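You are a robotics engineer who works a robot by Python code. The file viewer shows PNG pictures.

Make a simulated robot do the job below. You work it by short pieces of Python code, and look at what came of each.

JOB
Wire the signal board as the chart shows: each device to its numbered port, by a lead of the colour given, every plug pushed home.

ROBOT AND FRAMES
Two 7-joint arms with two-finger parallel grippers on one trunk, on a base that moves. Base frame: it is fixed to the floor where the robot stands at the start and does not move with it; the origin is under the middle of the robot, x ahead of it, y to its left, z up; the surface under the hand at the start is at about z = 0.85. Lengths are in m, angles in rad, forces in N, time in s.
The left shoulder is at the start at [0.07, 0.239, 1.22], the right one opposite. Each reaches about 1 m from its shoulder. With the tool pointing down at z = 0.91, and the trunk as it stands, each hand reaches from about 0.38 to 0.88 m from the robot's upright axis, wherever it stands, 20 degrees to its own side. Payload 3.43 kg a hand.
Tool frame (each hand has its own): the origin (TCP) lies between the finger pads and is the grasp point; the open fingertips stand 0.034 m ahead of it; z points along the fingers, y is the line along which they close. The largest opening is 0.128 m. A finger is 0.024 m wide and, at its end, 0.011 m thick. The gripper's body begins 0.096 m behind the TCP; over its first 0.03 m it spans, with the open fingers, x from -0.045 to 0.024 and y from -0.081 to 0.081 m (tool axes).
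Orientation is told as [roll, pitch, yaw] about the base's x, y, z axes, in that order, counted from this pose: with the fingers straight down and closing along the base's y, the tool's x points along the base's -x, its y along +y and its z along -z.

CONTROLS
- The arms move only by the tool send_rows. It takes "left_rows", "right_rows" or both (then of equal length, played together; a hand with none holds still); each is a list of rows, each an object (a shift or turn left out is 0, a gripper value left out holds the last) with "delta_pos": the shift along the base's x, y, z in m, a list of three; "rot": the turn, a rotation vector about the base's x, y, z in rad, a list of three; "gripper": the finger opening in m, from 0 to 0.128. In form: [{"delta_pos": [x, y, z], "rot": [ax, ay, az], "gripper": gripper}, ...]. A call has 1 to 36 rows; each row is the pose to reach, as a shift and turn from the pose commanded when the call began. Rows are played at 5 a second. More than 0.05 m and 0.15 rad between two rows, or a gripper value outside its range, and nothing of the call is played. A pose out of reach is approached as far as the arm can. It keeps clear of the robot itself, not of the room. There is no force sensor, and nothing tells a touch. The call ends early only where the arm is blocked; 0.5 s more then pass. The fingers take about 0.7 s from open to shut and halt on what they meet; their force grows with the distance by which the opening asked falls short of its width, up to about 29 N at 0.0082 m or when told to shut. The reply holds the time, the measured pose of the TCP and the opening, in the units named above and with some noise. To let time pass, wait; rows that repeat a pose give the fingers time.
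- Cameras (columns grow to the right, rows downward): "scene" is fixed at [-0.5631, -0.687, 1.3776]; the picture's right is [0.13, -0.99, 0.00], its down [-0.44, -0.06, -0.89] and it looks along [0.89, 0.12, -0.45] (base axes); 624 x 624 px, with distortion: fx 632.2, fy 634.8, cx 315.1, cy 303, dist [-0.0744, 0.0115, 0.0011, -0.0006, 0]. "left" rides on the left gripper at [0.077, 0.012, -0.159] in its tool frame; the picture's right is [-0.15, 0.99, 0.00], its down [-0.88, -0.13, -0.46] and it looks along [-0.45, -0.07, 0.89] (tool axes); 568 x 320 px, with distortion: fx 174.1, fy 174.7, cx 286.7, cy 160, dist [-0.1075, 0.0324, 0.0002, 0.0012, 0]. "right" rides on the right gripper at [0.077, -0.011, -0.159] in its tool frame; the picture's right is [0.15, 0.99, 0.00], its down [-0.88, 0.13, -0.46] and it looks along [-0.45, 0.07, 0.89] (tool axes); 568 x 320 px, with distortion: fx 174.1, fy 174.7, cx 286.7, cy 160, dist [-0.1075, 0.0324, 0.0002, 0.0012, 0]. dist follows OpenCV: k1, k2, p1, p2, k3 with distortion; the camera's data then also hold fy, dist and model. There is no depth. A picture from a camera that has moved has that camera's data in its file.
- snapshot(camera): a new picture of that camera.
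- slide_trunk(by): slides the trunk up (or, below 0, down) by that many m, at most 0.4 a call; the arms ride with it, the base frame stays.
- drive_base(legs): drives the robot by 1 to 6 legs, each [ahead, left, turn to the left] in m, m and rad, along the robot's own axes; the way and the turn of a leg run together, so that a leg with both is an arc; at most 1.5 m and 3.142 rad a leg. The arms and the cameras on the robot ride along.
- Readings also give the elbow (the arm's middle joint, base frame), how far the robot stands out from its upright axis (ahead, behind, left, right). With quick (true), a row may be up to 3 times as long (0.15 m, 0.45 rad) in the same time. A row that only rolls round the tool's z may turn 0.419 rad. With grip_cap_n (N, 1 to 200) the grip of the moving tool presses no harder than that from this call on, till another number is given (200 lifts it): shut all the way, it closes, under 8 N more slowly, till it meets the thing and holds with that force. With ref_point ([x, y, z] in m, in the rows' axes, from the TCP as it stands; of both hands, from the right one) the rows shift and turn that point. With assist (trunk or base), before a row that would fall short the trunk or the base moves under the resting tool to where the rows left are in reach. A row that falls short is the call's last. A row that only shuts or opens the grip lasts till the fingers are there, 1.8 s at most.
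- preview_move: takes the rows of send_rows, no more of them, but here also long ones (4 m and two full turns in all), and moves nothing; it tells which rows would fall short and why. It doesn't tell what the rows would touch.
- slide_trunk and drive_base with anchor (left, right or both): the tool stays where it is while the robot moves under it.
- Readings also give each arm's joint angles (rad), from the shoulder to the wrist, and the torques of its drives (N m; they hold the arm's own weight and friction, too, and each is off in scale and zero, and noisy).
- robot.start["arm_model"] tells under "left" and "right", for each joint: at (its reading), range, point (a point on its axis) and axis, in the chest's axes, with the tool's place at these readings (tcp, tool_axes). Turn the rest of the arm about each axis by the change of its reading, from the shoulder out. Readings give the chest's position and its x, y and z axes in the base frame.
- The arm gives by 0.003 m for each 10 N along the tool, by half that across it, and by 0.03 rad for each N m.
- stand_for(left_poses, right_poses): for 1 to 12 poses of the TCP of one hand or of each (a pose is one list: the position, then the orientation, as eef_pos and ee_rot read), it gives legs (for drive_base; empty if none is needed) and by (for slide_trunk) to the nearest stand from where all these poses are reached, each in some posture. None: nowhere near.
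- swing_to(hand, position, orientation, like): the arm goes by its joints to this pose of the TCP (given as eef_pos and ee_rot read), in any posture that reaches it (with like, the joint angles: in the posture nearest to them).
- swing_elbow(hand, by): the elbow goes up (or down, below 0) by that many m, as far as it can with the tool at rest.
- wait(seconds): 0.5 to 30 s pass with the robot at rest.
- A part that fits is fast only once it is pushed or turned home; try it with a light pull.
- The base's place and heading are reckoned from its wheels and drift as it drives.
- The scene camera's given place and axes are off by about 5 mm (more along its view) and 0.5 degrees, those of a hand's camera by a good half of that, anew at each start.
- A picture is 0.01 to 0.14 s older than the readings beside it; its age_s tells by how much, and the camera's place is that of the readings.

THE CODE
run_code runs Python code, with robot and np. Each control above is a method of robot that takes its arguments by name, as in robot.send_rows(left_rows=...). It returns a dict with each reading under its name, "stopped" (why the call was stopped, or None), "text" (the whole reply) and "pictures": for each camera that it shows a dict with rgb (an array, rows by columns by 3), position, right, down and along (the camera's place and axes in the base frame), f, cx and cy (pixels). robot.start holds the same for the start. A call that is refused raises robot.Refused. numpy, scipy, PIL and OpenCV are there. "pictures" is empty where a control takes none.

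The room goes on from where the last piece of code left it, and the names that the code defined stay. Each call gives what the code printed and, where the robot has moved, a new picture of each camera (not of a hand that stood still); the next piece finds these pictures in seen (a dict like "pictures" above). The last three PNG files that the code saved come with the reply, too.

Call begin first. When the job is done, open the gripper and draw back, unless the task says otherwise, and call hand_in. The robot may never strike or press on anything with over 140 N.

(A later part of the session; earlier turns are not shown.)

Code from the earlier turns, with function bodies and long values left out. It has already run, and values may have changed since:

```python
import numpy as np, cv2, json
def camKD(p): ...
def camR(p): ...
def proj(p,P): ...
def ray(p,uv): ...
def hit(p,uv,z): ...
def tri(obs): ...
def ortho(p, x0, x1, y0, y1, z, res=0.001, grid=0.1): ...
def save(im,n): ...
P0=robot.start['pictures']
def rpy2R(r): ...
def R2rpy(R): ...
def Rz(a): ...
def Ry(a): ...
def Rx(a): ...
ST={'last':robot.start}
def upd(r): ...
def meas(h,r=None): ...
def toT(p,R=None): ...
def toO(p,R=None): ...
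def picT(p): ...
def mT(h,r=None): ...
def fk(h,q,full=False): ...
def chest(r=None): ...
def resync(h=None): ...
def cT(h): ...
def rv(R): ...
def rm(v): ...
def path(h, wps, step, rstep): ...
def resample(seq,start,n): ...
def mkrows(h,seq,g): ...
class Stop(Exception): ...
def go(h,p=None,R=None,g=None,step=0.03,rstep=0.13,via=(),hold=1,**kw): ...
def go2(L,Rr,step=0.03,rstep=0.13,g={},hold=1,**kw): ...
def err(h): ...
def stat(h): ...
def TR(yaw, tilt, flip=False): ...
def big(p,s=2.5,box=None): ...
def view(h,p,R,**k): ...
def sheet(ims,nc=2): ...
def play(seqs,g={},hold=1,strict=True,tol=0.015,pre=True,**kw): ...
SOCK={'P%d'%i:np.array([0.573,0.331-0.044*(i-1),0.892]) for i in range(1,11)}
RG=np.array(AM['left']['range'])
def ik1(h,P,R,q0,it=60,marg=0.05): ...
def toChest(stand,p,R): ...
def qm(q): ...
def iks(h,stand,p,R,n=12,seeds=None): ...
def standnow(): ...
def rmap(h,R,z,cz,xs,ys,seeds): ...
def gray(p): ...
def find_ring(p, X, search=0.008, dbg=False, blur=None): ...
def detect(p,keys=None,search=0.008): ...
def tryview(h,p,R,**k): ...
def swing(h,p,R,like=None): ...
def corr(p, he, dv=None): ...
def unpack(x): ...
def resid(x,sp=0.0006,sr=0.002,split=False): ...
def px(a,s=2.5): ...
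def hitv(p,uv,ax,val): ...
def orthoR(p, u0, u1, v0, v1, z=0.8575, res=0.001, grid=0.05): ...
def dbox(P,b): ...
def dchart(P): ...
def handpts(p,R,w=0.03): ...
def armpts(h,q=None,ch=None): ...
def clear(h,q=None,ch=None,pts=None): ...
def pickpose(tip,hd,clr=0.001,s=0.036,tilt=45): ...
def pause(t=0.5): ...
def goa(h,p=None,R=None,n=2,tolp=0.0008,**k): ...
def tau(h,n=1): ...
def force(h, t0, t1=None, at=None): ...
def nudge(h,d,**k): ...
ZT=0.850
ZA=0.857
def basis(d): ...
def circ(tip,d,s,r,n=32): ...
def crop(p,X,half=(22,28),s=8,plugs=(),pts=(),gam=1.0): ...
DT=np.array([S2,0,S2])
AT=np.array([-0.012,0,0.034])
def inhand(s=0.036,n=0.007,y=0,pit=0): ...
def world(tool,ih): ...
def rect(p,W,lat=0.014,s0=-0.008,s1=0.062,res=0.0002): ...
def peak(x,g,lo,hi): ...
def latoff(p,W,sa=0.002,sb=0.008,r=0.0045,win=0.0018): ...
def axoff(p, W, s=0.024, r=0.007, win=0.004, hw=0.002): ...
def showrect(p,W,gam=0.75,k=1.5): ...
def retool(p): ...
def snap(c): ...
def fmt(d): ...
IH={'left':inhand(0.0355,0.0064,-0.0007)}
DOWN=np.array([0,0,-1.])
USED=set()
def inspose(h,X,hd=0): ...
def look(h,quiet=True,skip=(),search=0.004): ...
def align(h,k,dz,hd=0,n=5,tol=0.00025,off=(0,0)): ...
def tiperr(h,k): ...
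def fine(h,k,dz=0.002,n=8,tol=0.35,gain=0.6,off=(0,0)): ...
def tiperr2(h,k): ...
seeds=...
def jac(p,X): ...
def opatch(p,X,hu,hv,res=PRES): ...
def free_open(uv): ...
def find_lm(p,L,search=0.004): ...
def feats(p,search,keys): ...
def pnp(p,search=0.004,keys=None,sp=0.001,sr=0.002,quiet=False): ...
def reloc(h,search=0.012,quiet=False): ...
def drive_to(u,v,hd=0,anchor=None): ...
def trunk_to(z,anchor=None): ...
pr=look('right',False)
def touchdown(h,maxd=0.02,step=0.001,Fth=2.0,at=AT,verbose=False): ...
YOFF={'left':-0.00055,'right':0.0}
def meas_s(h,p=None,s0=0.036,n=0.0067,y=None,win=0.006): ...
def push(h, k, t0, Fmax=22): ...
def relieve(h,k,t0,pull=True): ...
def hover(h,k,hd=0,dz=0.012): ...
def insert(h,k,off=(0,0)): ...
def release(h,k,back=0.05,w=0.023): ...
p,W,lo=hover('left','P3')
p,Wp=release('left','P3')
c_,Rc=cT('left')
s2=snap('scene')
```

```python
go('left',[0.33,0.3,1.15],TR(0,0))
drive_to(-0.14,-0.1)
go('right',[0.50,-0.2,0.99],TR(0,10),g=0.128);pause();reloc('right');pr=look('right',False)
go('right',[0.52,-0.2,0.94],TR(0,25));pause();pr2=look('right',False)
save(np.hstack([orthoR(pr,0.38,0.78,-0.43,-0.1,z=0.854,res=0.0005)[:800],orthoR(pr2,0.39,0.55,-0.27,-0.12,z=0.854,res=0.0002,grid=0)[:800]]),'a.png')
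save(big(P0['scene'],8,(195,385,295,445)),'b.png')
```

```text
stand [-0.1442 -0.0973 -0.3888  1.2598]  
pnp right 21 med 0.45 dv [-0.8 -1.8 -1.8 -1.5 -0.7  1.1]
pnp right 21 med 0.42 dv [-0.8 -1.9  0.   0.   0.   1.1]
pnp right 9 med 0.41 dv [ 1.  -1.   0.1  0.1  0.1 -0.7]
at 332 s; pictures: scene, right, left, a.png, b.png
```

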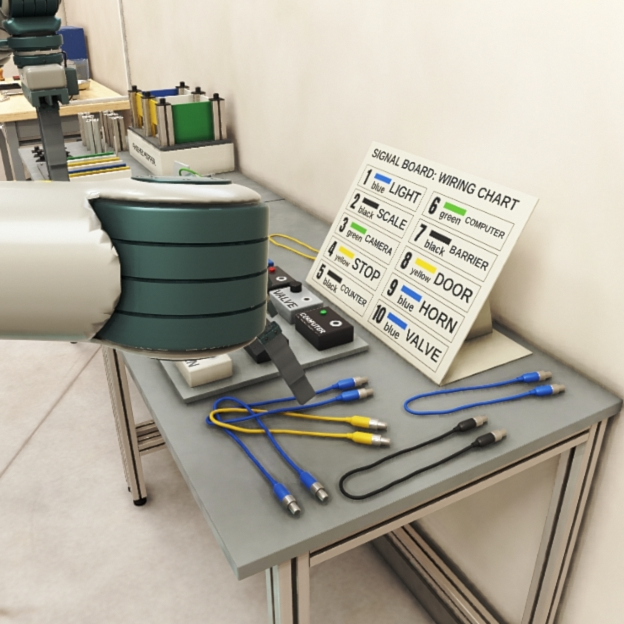

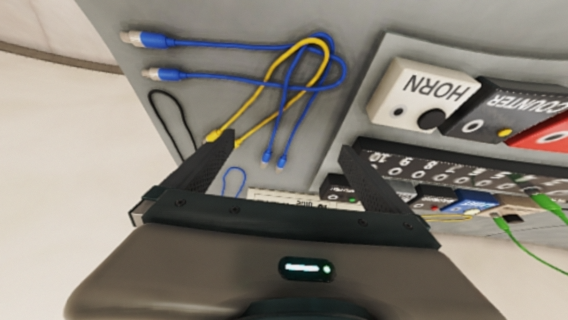

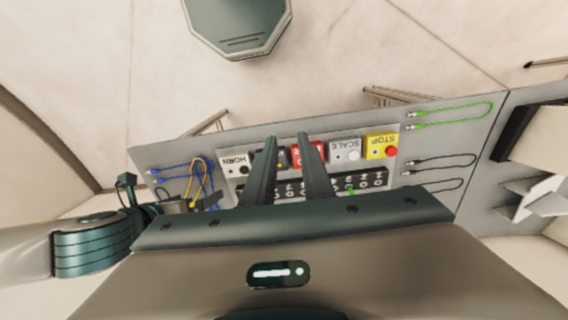

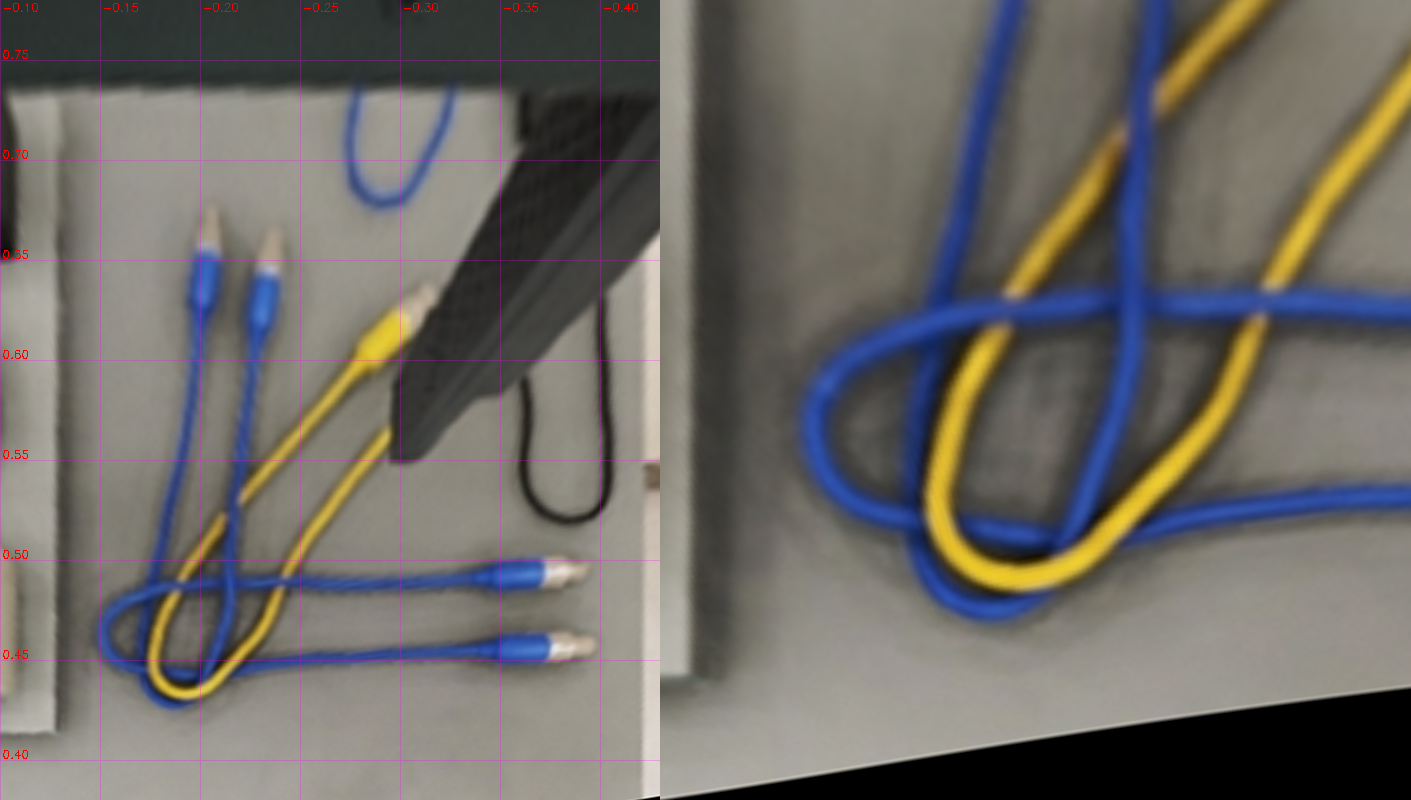

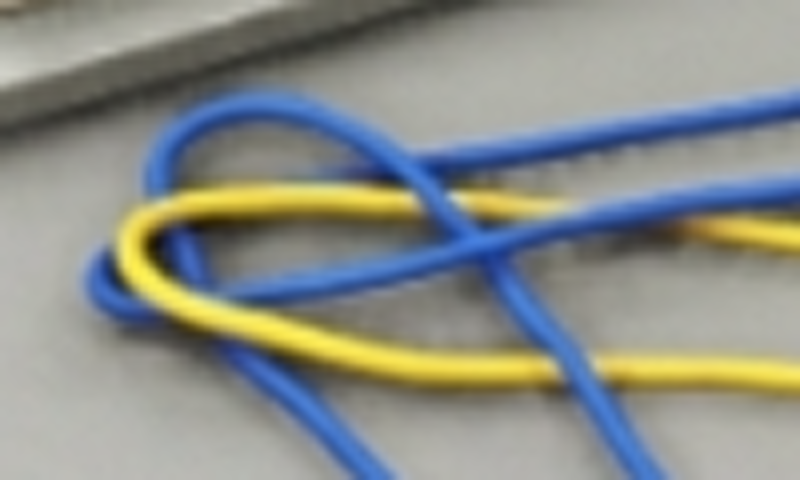

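```python
def ikbest(h,stand,p,R,seeds,it=25):
    # IK with the spare joint used to keep off the limits
    P,Rr=toChest(stand,p,R);out=[]
    for q0 in seeds:
        q=ik1(h,P,Rr,q0)
        if q is None: continue
        for _ in range(it):
            pp,Rt,pts,ax=fk(h,q,True);J=np.vstack([np.cross(ax,pp-pts).T,0.3*ax.T]);nv=np.linalg.svd(J)[2][-1]
            g=1/(q-RG[:,0])**3-1/(RG[:,1]-q)**3;s=nv@g
            qn=ik1(h,P,Rr,q+np.sign(s)*0.08*nv,it=10)
            cost=lambda x:np.sum(1/(x-RG[:,0])**2+1/(RG[:,1]-x)**2)
            if qn is None or cost(qn)>=cost(q): break
            q=qn
        out.append(q)
    return sorted(out,key=lambda q:-qm(q))
SEEDS=seeds
p,R=pickpose([0.666,-0.2375],-8)
for st in [(-0.14,0.1,0,1.26),(-0.14,0.1,0,1.4),(-0.2,0.1,0,1.26),(-0.14,-0.1,0,1.26),(-0.14,-0.1,0,1.4),(-0.1,0.2,0,1.35)]:
    s=ikbest('right',st,p,R,SEEDS);print(st,[(np.round(q,2).tolist(),round(qm(q),2)) for q in s[:1]])
```

```text
(-0.14, 0.1, 0, 1.26) [([1.07, 0.83, -1.4, 1.68, 0.47, -1.04, -1.89], 0.84)]
(-0.14, 0.1, 0, 1.4) [([0.86, 0.71, -1.37, 1.4, 0.26, -0.83, -1.82], 1.11)]
(-0.2, 0.1, 0, 1.26) [([1.15, 0.73, -1.45, 1.45, 0.55, -0.94, -1.97], 1.03)]
(-0.14, -0.1, 0, 1.26) [([1.17, 0.47, -1.56, 1.63, 0.42, -1.3, -1.64], 0.71)]
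(-0.14, -0.1, 0, 1.4) [([0.89, 0.38, -1.42, 1.35, 0.17, -1.1, -1.7], 0.78)]
(-0.1, 0.2, 0, 1.35) [([0.86, 0.96, -1.34, 1.57, 0.36, -0.77, -1.9], 0.94)]
at 332 s; pictures: none, as the robot has not moved
```

```python
go('right',[0.42,-0.3,1.1],TR(0,0),g=0.024)
trunk_to(1.36);drive_to(-0.14,0.05)
QF=np.array([0.9,0.65,-1.38,1.42,0.28,-0.9,-1.8])
r=swing('right',[0.55,-0.28,1.12],TR(-8,45,True),like=QF);stat('right');print(clear('right'))
p,R=pickpose([0.666,-0.2375],-8)
go('right',p+[0,0,0.12],R);pause();reloc('right')
goa('right',p+[0,0,0.04],R,step=0.02);stat('right');print(clear('right'))
pr=look('right',False)
save(np.hstack([big(pr,4,(220,80,360,210)),orthoR(pr,0.55,0.706,-0.31,-0.17,z=ZA,res=0.0003,grid=0.01)[:520]]),'a.png')
```

```text
stand [-0.1389  0.0523 -0.6615  1.3585]  
right p [ 0.5494 -0.2803  1.1211] z [ 0.7021 -0.0985 -0.7053] x [ 0.6988 -0.095   0.7089] w 0.024 err [0. 0. 0.] [0. 0. 0.] q [0.894, 0.871, -0.853, 2.049, 0.569, -1.496, -2.129] elb [ 0.1685 -0.5025  1.1882]
{}
pnp right 18 med 0.48 dv [1.1 1.4 0.7 2.3 2.  0.1]
right p [ 0.6158 -0.2305  0.9214] z [ 0.702  -0.0991 -0.7053] x [ 0.6986 -0.0966  0.7089] w 0.024 err [0. 0. 0.] [0. 0. 0.] q [0.728, 0.635, -0.984, 1.618, 0.262, -1.138, -2.093] elb [ 0.1856 -0.4232  1.0988]
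{'board': 0.05}
pnp right 13 med 0.45 dv [ 2.1 -0.3 -0.  -0.3 -0.1 -0.6]
at 351 s; pictures: scene, right, left, a.png
```

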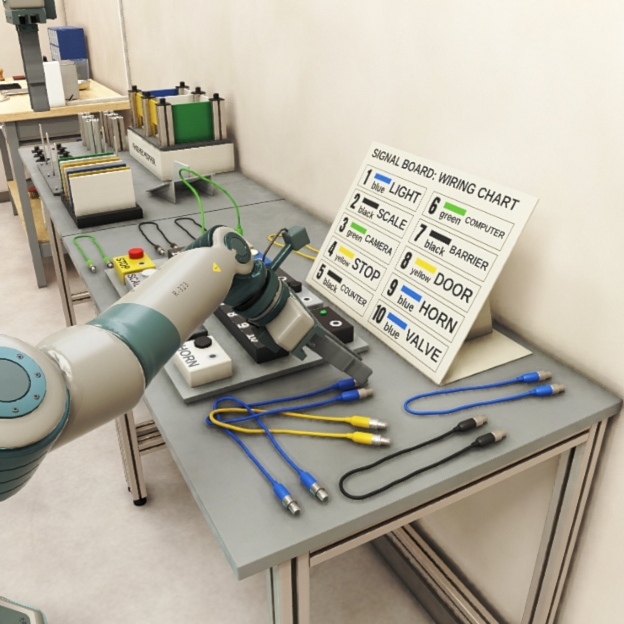

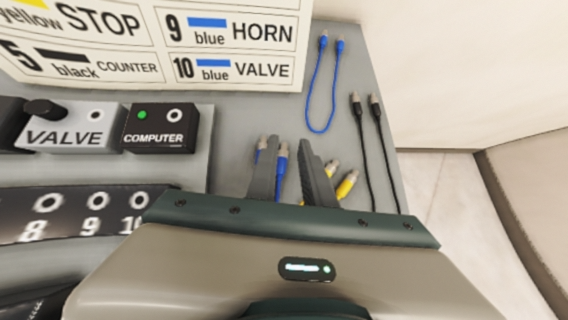

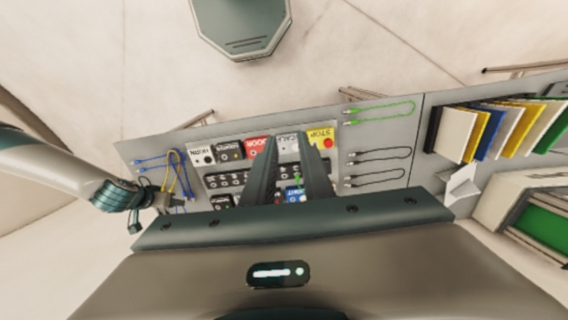

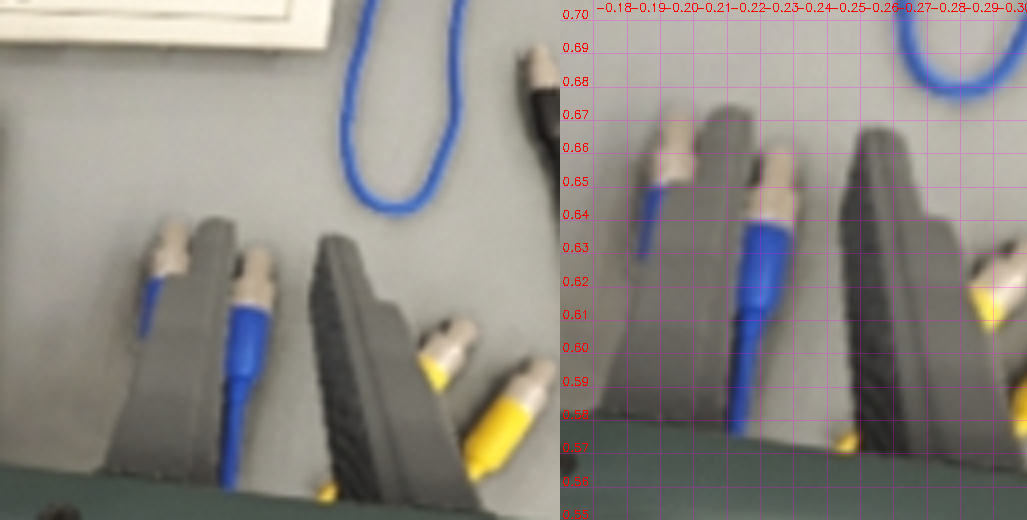

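```python
NOFF={'left':0.0070,'right':0.0070}
def goP(h,p,R,n=2,tol=0.0008,**k):
    # go to a pose, corrected by what the hand camera sees of the board
    go(h,p,R,**k);pause();q=None
    for i in range(n):
        q=look(h);m=q['tool'];e=p-m[0];w=rv(R@m[1].T)
        if np.linalg.norm(e)<tol and np.linalg.norm(w)<0.008: break
        c,Rc=cT(h);go(h,c+e,rm(w)@Rc if np.linalg.norm(w)>0.005 else Rc);pause()
    return q
def pick(h,tip,hd,w=0.021,S=0.0365,lift=0.03):
    p,R=pickpose(tip,hd,clr=0.016,s=S);goP(h,p,R,g=w,step=0.015)
    nudge(h,[0,0,-0.002]);t0=tau(h,2)
    nudge(h,[0,0,-0.011],step=0.004);F=force(h,t0,tau(h,2),AT);m,Rm=mT(h);z=(m+Rm@AT)[2]
    if F[2]<-2.5: nudge(h,[0,0,0.01]);raise Stop('early touch z %.4f F %s'%(z,F))
    s_,g_=meas_s(h,n=ZA-z,win=0.007);print('  before: z %.4f s %.4f g %d'%(z,s_,g_),np.round(F,1))
    if abs(s_-S)>0.001 and g_>25:
        d=Rm@DT;nudge(h,d*(s_-S)*[1,1,0]);s_,g_=meas_s(h,n=ZA-z);print('  adjusted s %.4f g %d'%(s_,g_))
    for i in range(8):
        nudge(h,[0,0,-0.001]);F=force(h,t0,tau(h,2),AT);m,Rm=mT(h);z=(m+Rm@AT)[2]
        if F[2]<-1.8 and z<ZT+0.0015: break
        if F[2]<-4: nudge(h,[0,0,0.01]);raise Stop('early touch z %.4f F %s'%(z,F))
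    print('  touch z %.4f'%z,np.round(F,1))
    if F[2]<-3: nudge(h,[0,0,0.0005])
    go(h,g=0.016,hold=2);go(h,g=0.0,hold=2);wd=ST['last'][h+'_width']
    b=snap(h);s0=meas_s(h,b,n=NOFF[h])
    nudge(h,[0,0,lift],step=0.01);pause();c=snap(h);s1=meas_s(h,c,n=NOFF[h])
    print('  picked width',wd,ST['last'][h+'_width'],'s',np.round(s0,4),np.round(s1,4))
    IH[h]=inhand(s1[0],NOFF[h],YOFF[h]);ST[h+'_pickpic']=c
    return b,c
b,c=pick('right',[0.6625,-0.2365],-6.5,w=0.019)
for x in(b,c):
    W=world(x['tool'],IH['right']);print(fmt(latoff(x,W)),fmt(latoff(x,W,0.028,0.04,0.0068)))
save(np.hstack([showrect(x,world(x['tool'],IH['right'])) for x in(b,c)]),'a.png')
```

```text
before: z 0.8520 s 0.0329 g 67 [-0.1  0.1 -0.1]
  adjusted s 0.0361 g 68
  touch z 0.8501 [ 1.2 -0.7 -5.4]
  picked width 0.0125 0.0125 s [ 0.0376 95.    ] [ 0.0376 97.    ]
(c -1.25 w 7.4 g (24, 12)) (c 2.05 w 14.0 g (46, 8))
(c 0.29 w 5.6 g (9, 6)) (c 0.13 w 10.1 g (48, 9))
at 367 s; pictures: scene, right, a.png
```

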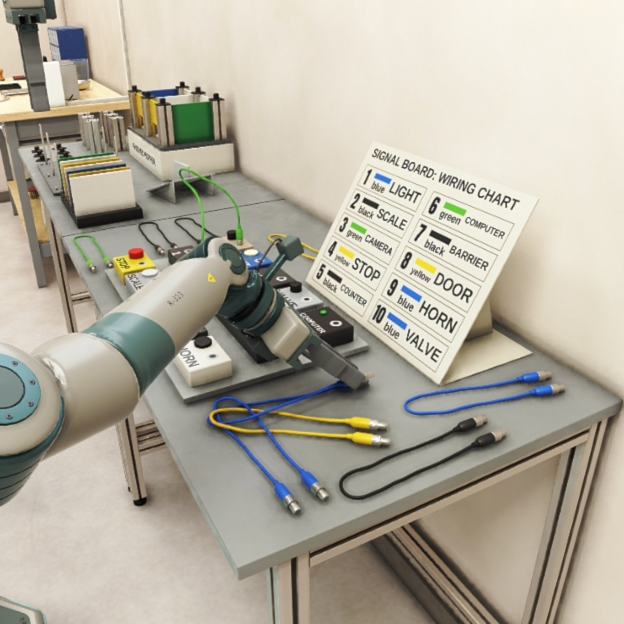

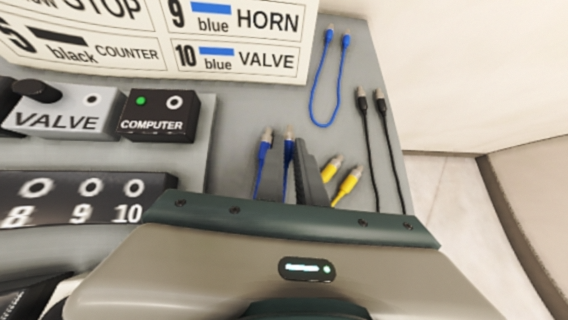

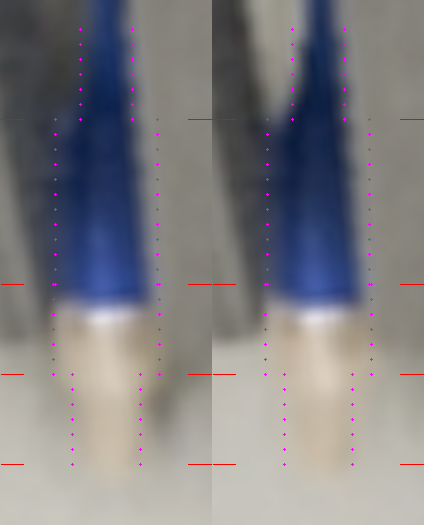

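```python
ims=[]
for P_,tl in(([0.6,-0.24,1.0],30),([0.56,-0.25,1.10],15)):
    go('right',P_,TR(-6,tl,True),step=0.012,rstep=0.08);pause();ims.append(big(snap('scene'),2,(170,200,460,540)));print(ST['last']['right_width'],meas_s('right',n=0.007))
stat('right');save(np.hstack(ims),'a.png')
```

```text
0.0124 (np.float64(0.037579999999999995), 94)
0.0124 (np.float64(0.03764), 70)
right p [ 0.5607 -0.251   1.1033] z [ 0.2532 -0.0318 -0.9669] x [ 0.9611 -0.1056  0.2551] w 0.0124 err [ 0.7 -1.   3.3] [-0.003  0.004 -0.006] q [1.101, 0.691, -0.892, 1.669, 1.016, -1.778, -2.309] elb [ 0.2507 -0.4431  1.2198]
at 373 s; pictures: scene, right, a.png
```

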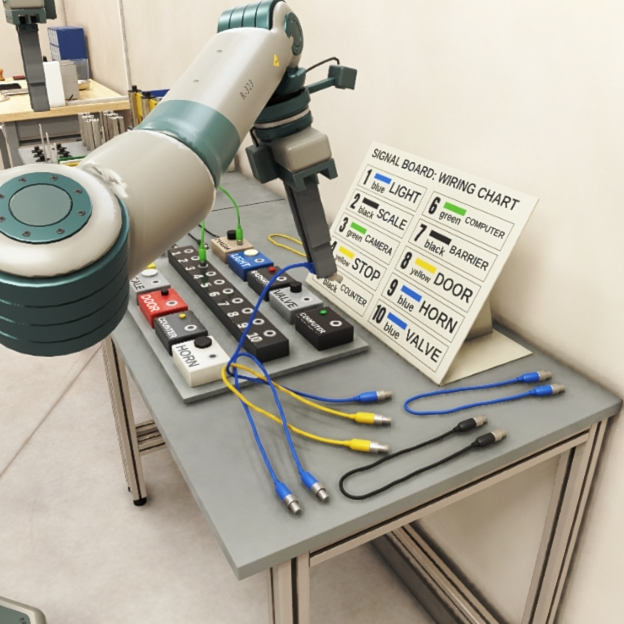

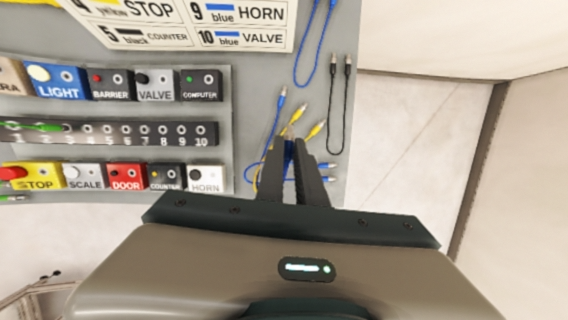

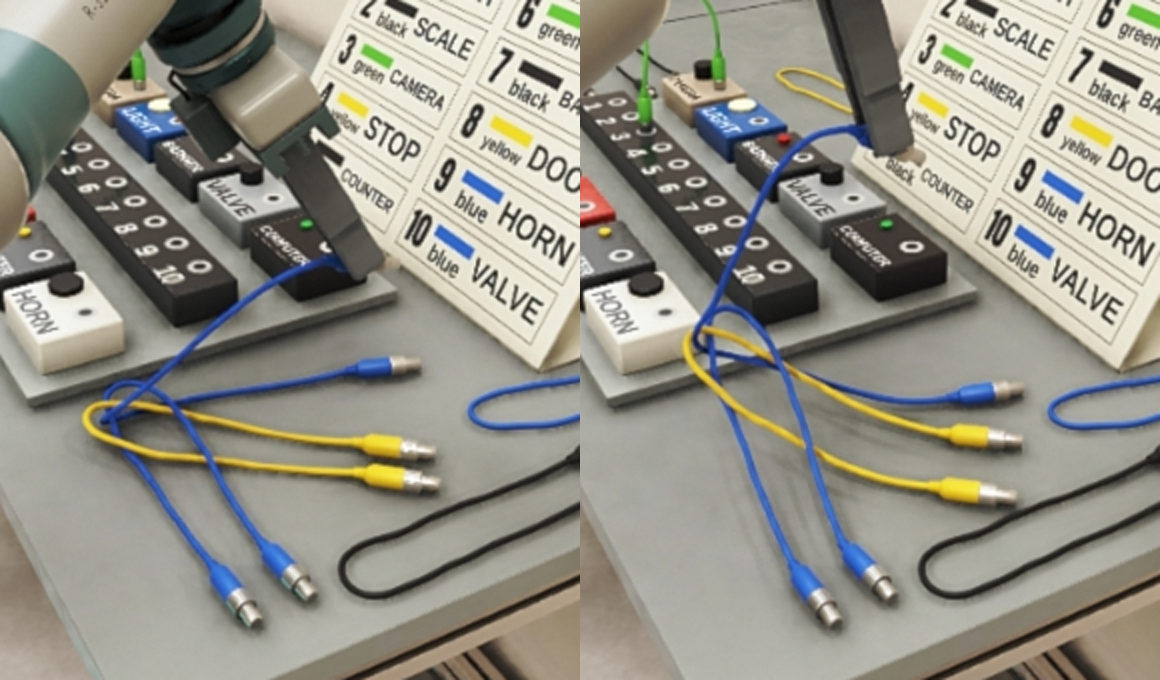

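```python
ims=[]
go('right',[0.50,-0.27,1.03],TR(-90,20,True),step=0.012,rstep=0.1);pause();ims.append(big(snap('scene'),2,(130,220,440,560)));stat('right')
go('right',[0.40,-0.25,1.03],TR(-170,0,True),step=0.012,rstep=0.1);pause();ims.append(big(snap('scene'),2,(130,220,440,560)));stat('right')
save(np.hstack(ims),'a.png')
```

```text
right p [ 0.4986 -0.2714  1.0326] z [-0.0025 -0.3363 -0.9417] x [-0.0015 -0.9417  0.3363] w 0.0125 err [-1.4 -1.4  2.6] [ 0.006  0.002 -0.002] q [1.292, 0.698, -1.424, 1.646, 1.145, -1.824, -0.667] elb [ 0.2671 -0.4423  1.2731]
right p [ 0.4008 -0.2515  1.0317] z [-0.0028 -0.0015 -1.    ] x [-0.9854 -0.1704  0.003 ] w 0.0125 err [ 0.8 -1.5  1.7] [-0.002  0.003 -0.003] q [1.127, 0.934, -1.225, 1.993, 1.328, -1.658, 0.827] elb [ 0.188  -0.5157  1.2487]
at 381 s; pictures: scene, right, a.png
```

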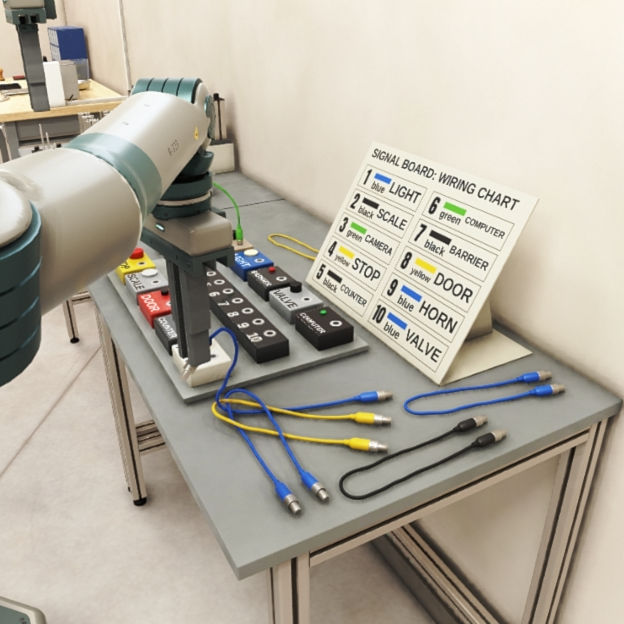

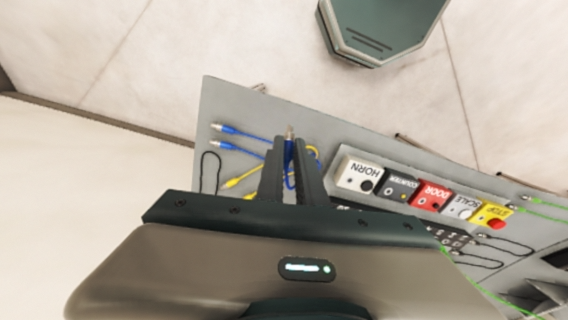

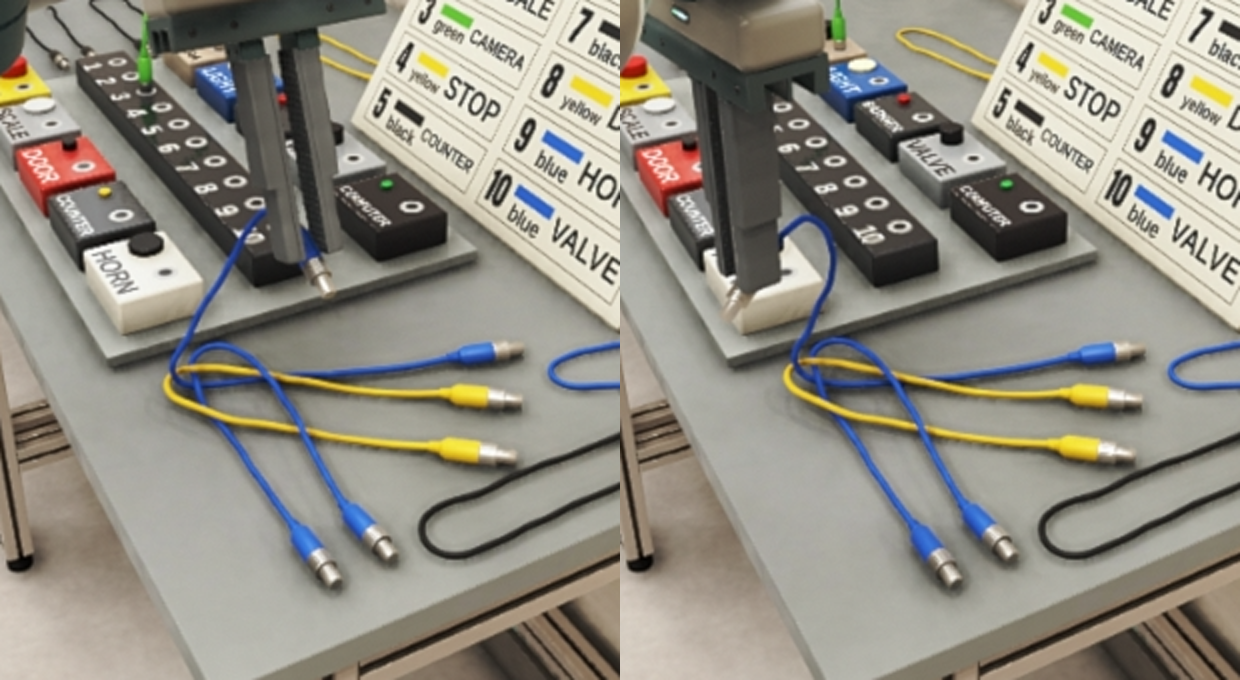

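```python
drive_to(-0.3,0.0,anchor='right')
ims=[]
for P_,R_ in(([0.30,-0.23,0.97],TR(-175,15,True)),([0.22,-0.22,0.95],TR(-175,15,True))):
    go('right',P_,R_,step=0.008,rstep=0.08);pause();ims.append(big(snap('scene'),2,(60,280,440,560)))
stat('right');save(np.hstack(ims),'a.png')
```

```text
stand [-0.2942  0.0025 -0.505   1.3582]  
right p [ 0.2202 -0.2237  0.9506] z [-0.2609 -0.0228 -0.9651] x [-0.9614 -0.084   0.2619] w 0.0124 err [ 0.2 -3.7  0.6] [-0.     0.003 -0.   ] q [1.04, 0.691, -1.288, 1.791, 1.379, -1.74, 0.965] elb [ 0.0801 -0.4926  1.1896]
at 394 s; pictures: scene, right, left, a.png
```

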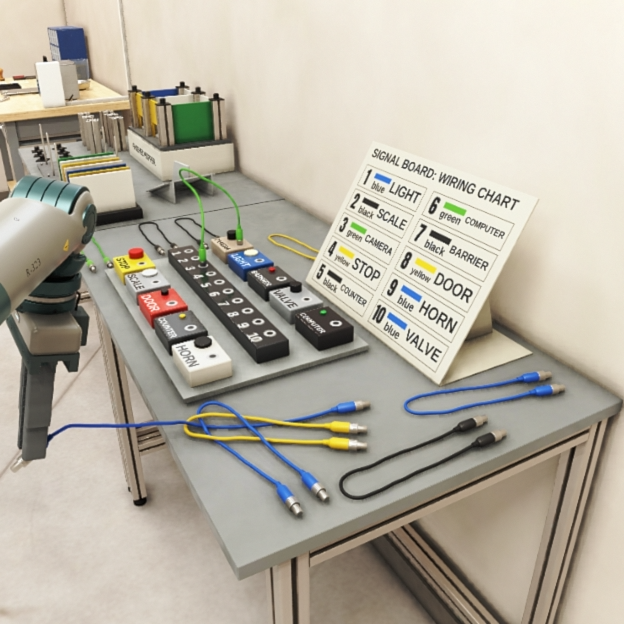

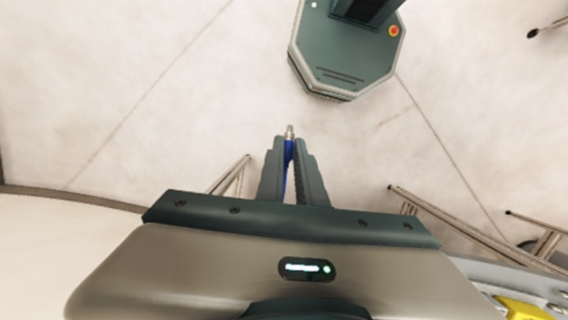

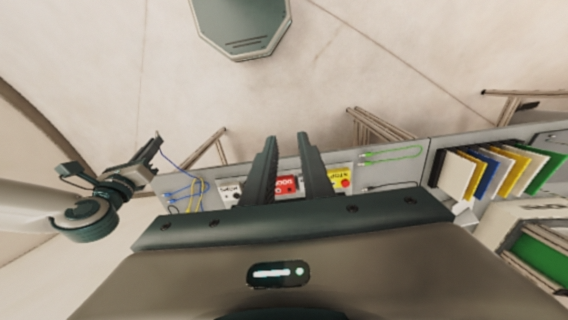

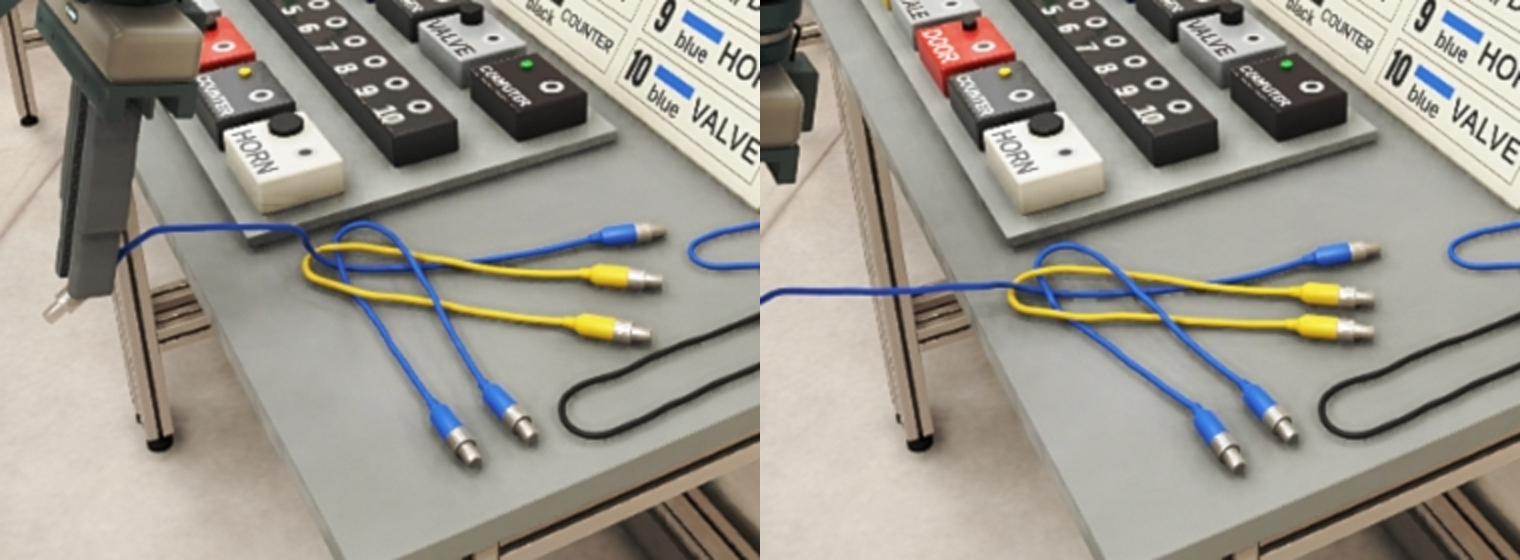

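```python
drive_to(-0.42,-0.03,anchor='right')
ims=[]
for P_ in([0.18,-0.21,0.97],[0.14,-0.20,0.99]):
    go('right',P_,step=0.008,rstep=0.08);pause();ims.append(big(snap('scene'),2.5,(130,350,420,540)))
stat('right');save(np.hstack(ims),'a.png')
```

```text
stand [-0.4236 -0.0339 -0.5623  1.3586]  
right p [ 0.1411 -0.201   0.9907] z [-0.2596 -0.0267 -0.9653] x [-0.9613 -0.0879  0.2609] w 0.0124 err [ 1.1 -1.   0.7] [ 0.  0. -0.] q [1.171, 0.552, -1.33, 1.646, 1.447, -1.766, 0.979] elb [ 0.0011 -0.4709  1.2172]
at 404 s; pictures: scene, right, left, a.png
```

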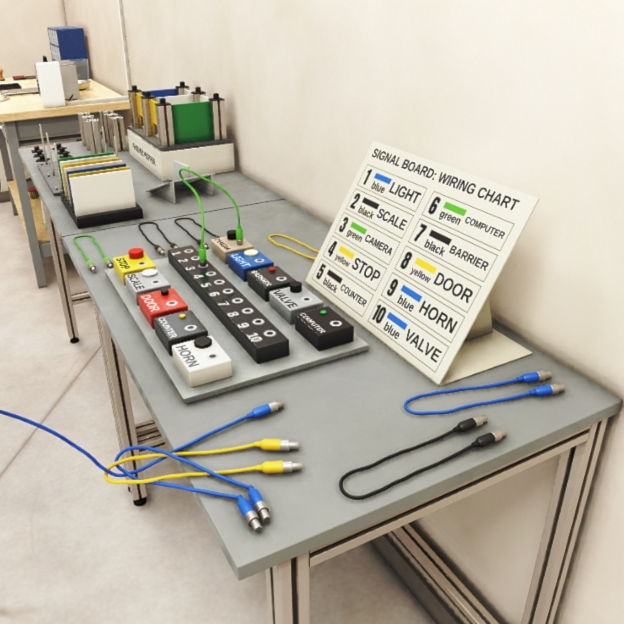

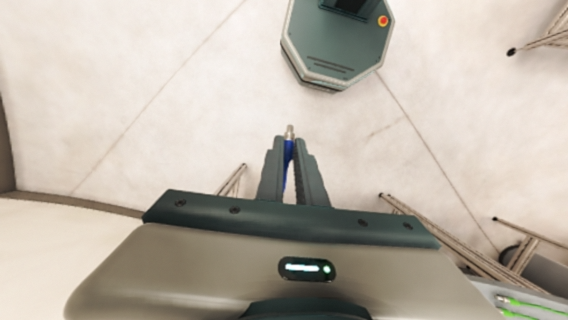

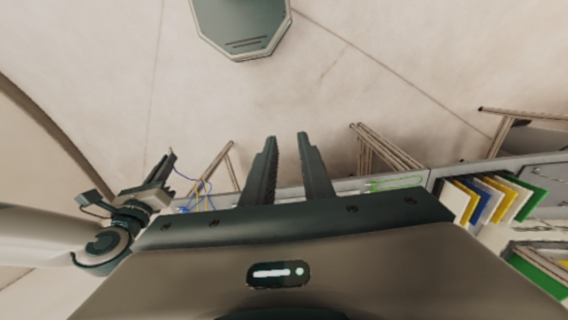

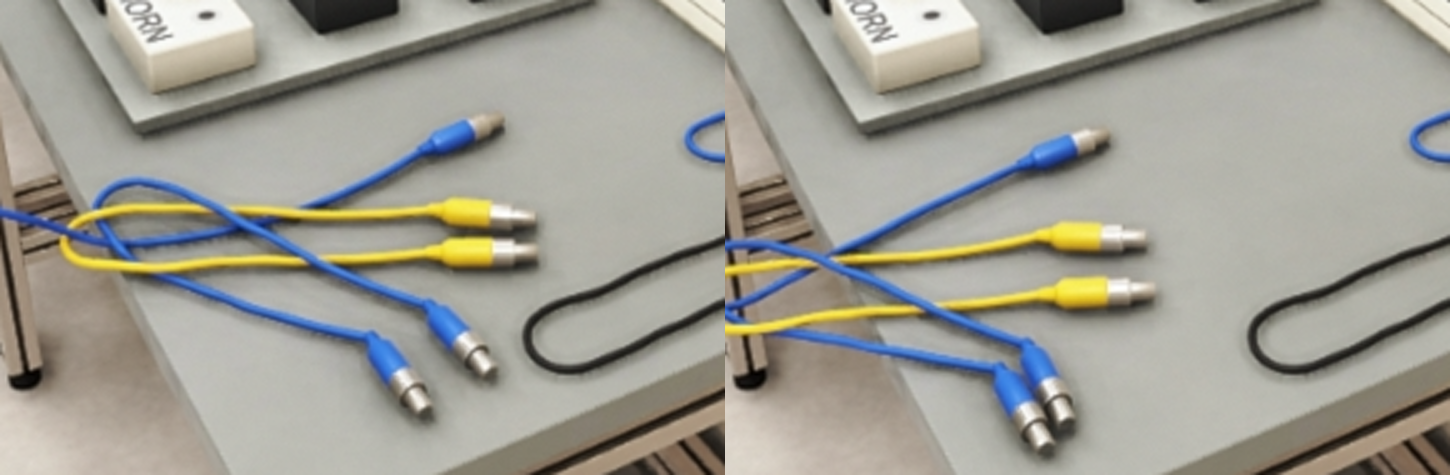

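```python
drive_to(-0.36,0.2,-25,anchor='right');stat('right')
drive_to(-0.2,0.22,-50,anchor='right');stat('right')
drive_to(-0.06,0.18,-50,anchor='right');stat('right');stat('left')
go('left',[0.45,-0.2,1.05],TR(-50,0),g=0.1);pause();stat('left');reloc('left',0.016);pl=look('left',False)
save(orthoR(pl,0.26,0.6,-0.44,-0.1,z=0.854,res=0.0004,grid=0.02),'a.png')
```

```text
stand [ -0.3588   0.2009 -23.9963   1.3574]  
right p [ 0.1458 -0.1959  0.9915] z [-0.2568 -0.0349 -0.9658] x [-0.9606 -0.1004  0.259 ] w 0.0124 err [0. 0. 0.] [0. 0. 0.] q [1.241, 0.419, -1.386, 1.415, 1.372, -1.805, 0.459] elb [-0.1011 -0.3368  1.2304]
stand [ -0.2076   0.2188 -50.1232   1.3579]  
right p [ 0.1421 -0.2004  0.9907] z [-0.2575 -0.0283 -0.9659] x [-0.9616 -0.0908  0.259 ] w 0.0124 err [0. 0. 0.] [0. 0. 0.] q [1.232, 0.159, -1.466, 1.553, 1.333, -1.85, 0.412] elb [-0.1103 -0.3209  1.2184]
stand [ -0.0623   0.1762 -50.3523   1.3568]  
right p [ 0.136  -0.2042  0.9909] z [-0.2558 -0.0259 -0.9664] x [-0.9622 -0.0899  0.2571] w 0.0124 err [0. 0. 0.] [0. 0. 0.] q [1.14, 0.401, -1.471, 2.086, 1.351, -1.901, 0.703] elb [-0.0722 -0.4047  1.1908]
left p [ 0.3885 -0.0577  1.2458] z [ 0.0002 -0.005  -1.    ] x [-0.6342  0.7732 -0.004 ] w 0.0233 err [0. 0. 0.] [0. 0. 0.] q [1.695, 0.789, -1.332, 2.203, -1.309, 1.775, -1.693] elb [0.5882 0.2054 1.4049]
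left p [ 0.4489 -0.1992  1.0477] z [-0.0014  0.0001 -1.    ] x [-0.6411  0.7674  0.001 ] w 0.0997 err [-1.1  0.8 -2.3] [ 0.     0.001 -0.002] q [1.4, 0.581, -1.51, 1.726, -1.721, 1.557, -1.995] elb [0.5634 0.122  1.2946]
pnp left 21 med 0.54 dv [-0.6  0.6  0.6  4.7  3.4 -0.6]
pnp left 22 med 0.53 dv [-0.4  0.8  0.1  0.  -0.1 -0.6]
at 429 s; pictures: scene, right, left, a.png
```

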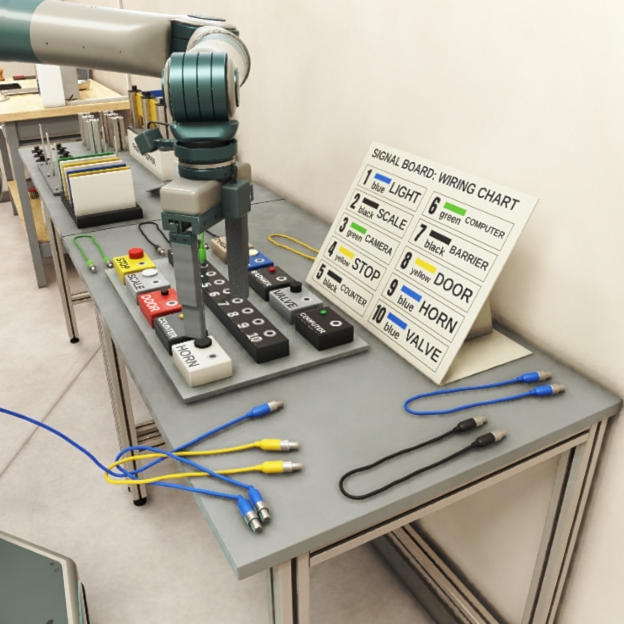

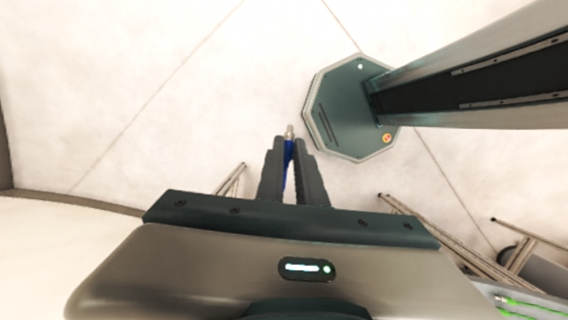

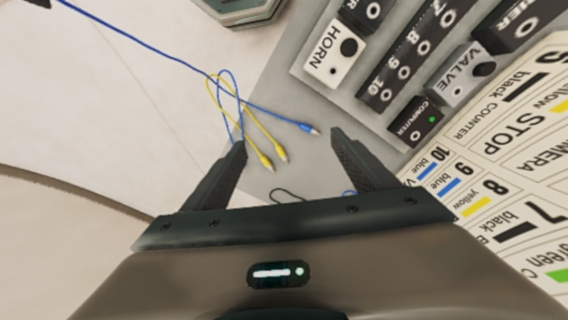

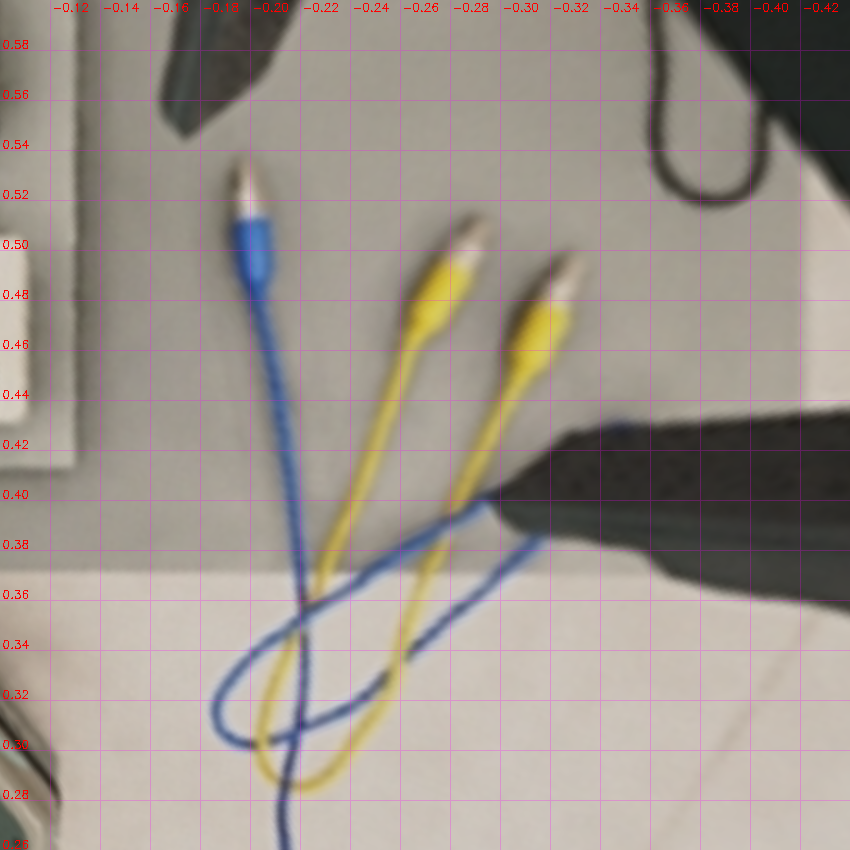

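```python
go('left',[0.389,-0.277,0.925],TR(-40,0),g=0.05,step=0.02);pause();stat('left');print(clear('left'))
pl2=look('left',False);s2=snap('scene')
save(np.hstack([orthoR(x,0.34,0.44,-0.33,-0.23,z=0.857,res=0.0002,grid=0.01)[:500,:500] for x in(pl,pl2)]),'a.png')
```

```text
left p [ 0.3882 -0.2765  0.9234] z [-0.0014 -0.0001 -1.    ] x [-0.7641  0.6451  0.001 ] w 0.0507 err [-0.8  0.5 -1.6] [-0.     0.001 -0.003] q [1.241, 0.316, -1.578, 1.433, -1.871, 1.421, -1.822] elb [0.5021 0.04   1.222 ]
{}
pnp left 6 med 1.00 dv [-0.6  1.6 -0.2 -1.2  0.3 -0.9]
at 432 s; pictures: scene, left, a.png
```

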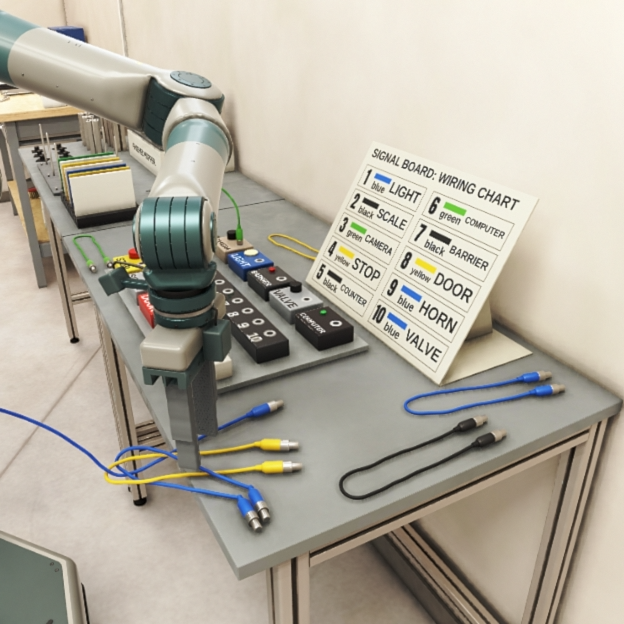

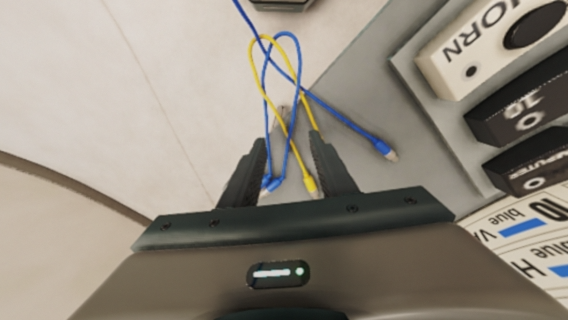

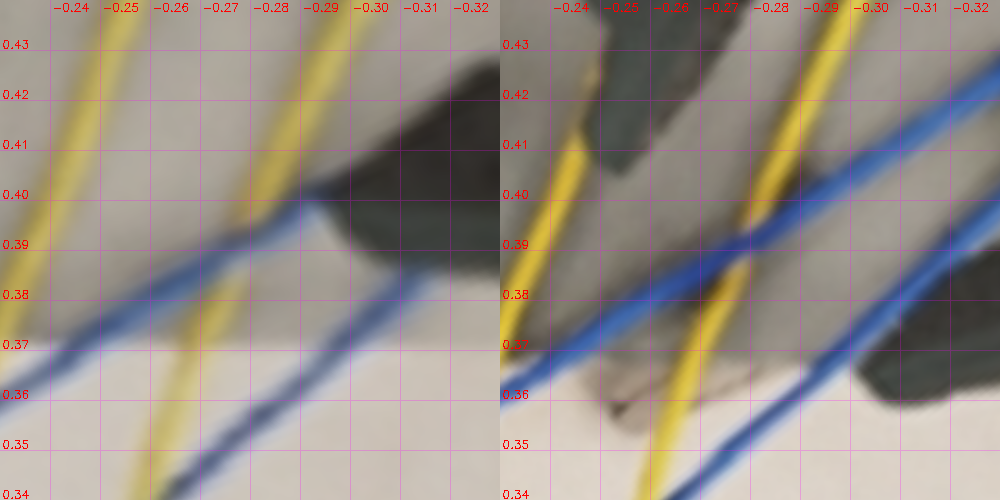

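```python
go('left',[0.391,-0.2765,0.91],g=0.024,step=0.01);nudge('left',[0,0,-0.002]);t0=tau('left',2)
nudge('left',[0,0,-0.012],step=0.004);print(force('left',t0));nudge('left',[0,0,-0.008],step=0.003);print(force('left',t0),mT('left')[0])
a=snap('left')
go('left',g=0.012,hold=2);go('left',g=0.0,hold=3);print(ST['last']['left_width'],force('left',t0));b=snap('left')
save(np.hstack([big(x,4,(220,10,360,210)) for x in(a,b)]),'a.png')
```

```text
[ 0.114  -0.0422  0.3601]
[ 0.4106 -0.2857  0.1817] [ 0.3904 -0.2762  0.8871]
0.0043 [-0.0626  0.0889 -1.0667]
at 448 s; pictures: scene, left, a.png
```

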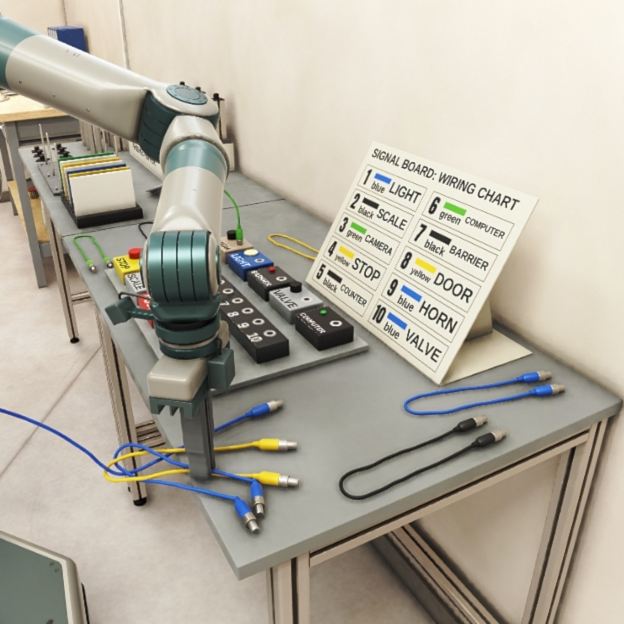

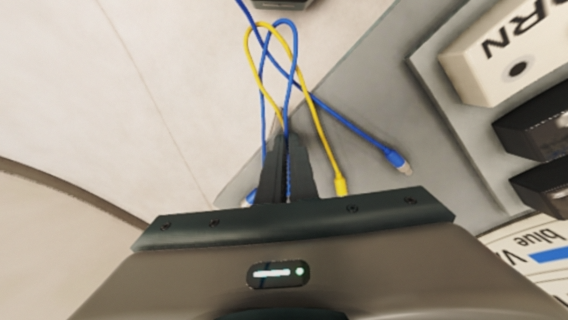

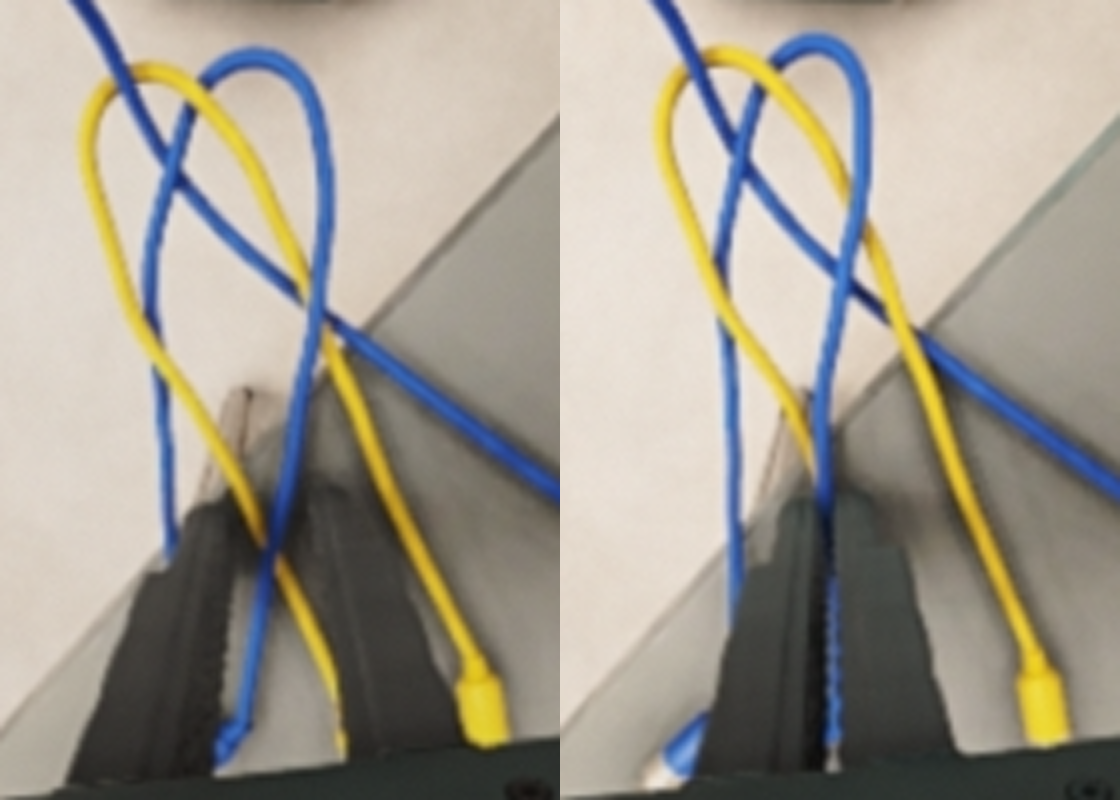

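```python
ims=[]
nudge('right',[0,0,0.003]);tr=tau('right',2)
for P_,R_ in(([0.13,-0.21,1.08],TR(-5,0)),([0.14,-0.22,1.16],TR(-10,5))):
    go('right',P_,R_,step=0.008,rstep=0.06);pause();ims.append(big(snap('scene'),1.8,(0,170,340,560)));print(meas_s('right',n=0.007))
stat('right');save(np.hstack(ims),'a.png');save(big(snap('left'),2.5,(150,0,450,210)),'b.png')
```

```text
(np.float64(0.03763), 74)
(np.float64(0.037579999999999995), 70)
right p [ 0.1384 -0.2192  1.1599] z [ 0.0884 -0.0106 -0.996 ] x [-0.9808  0.1736 -0.0889] w 0.0124 err [-1.6  0.8 -0.1] [ 0.005 -0.003 -0.   ] q [1.468, 0.576, -1.318, 2.349, 1.567, -1.726, 1.051] elb [-0.1158 -0.4455  1.3279]
at 457 s; pictures: scene, right, a.png, b.png
```

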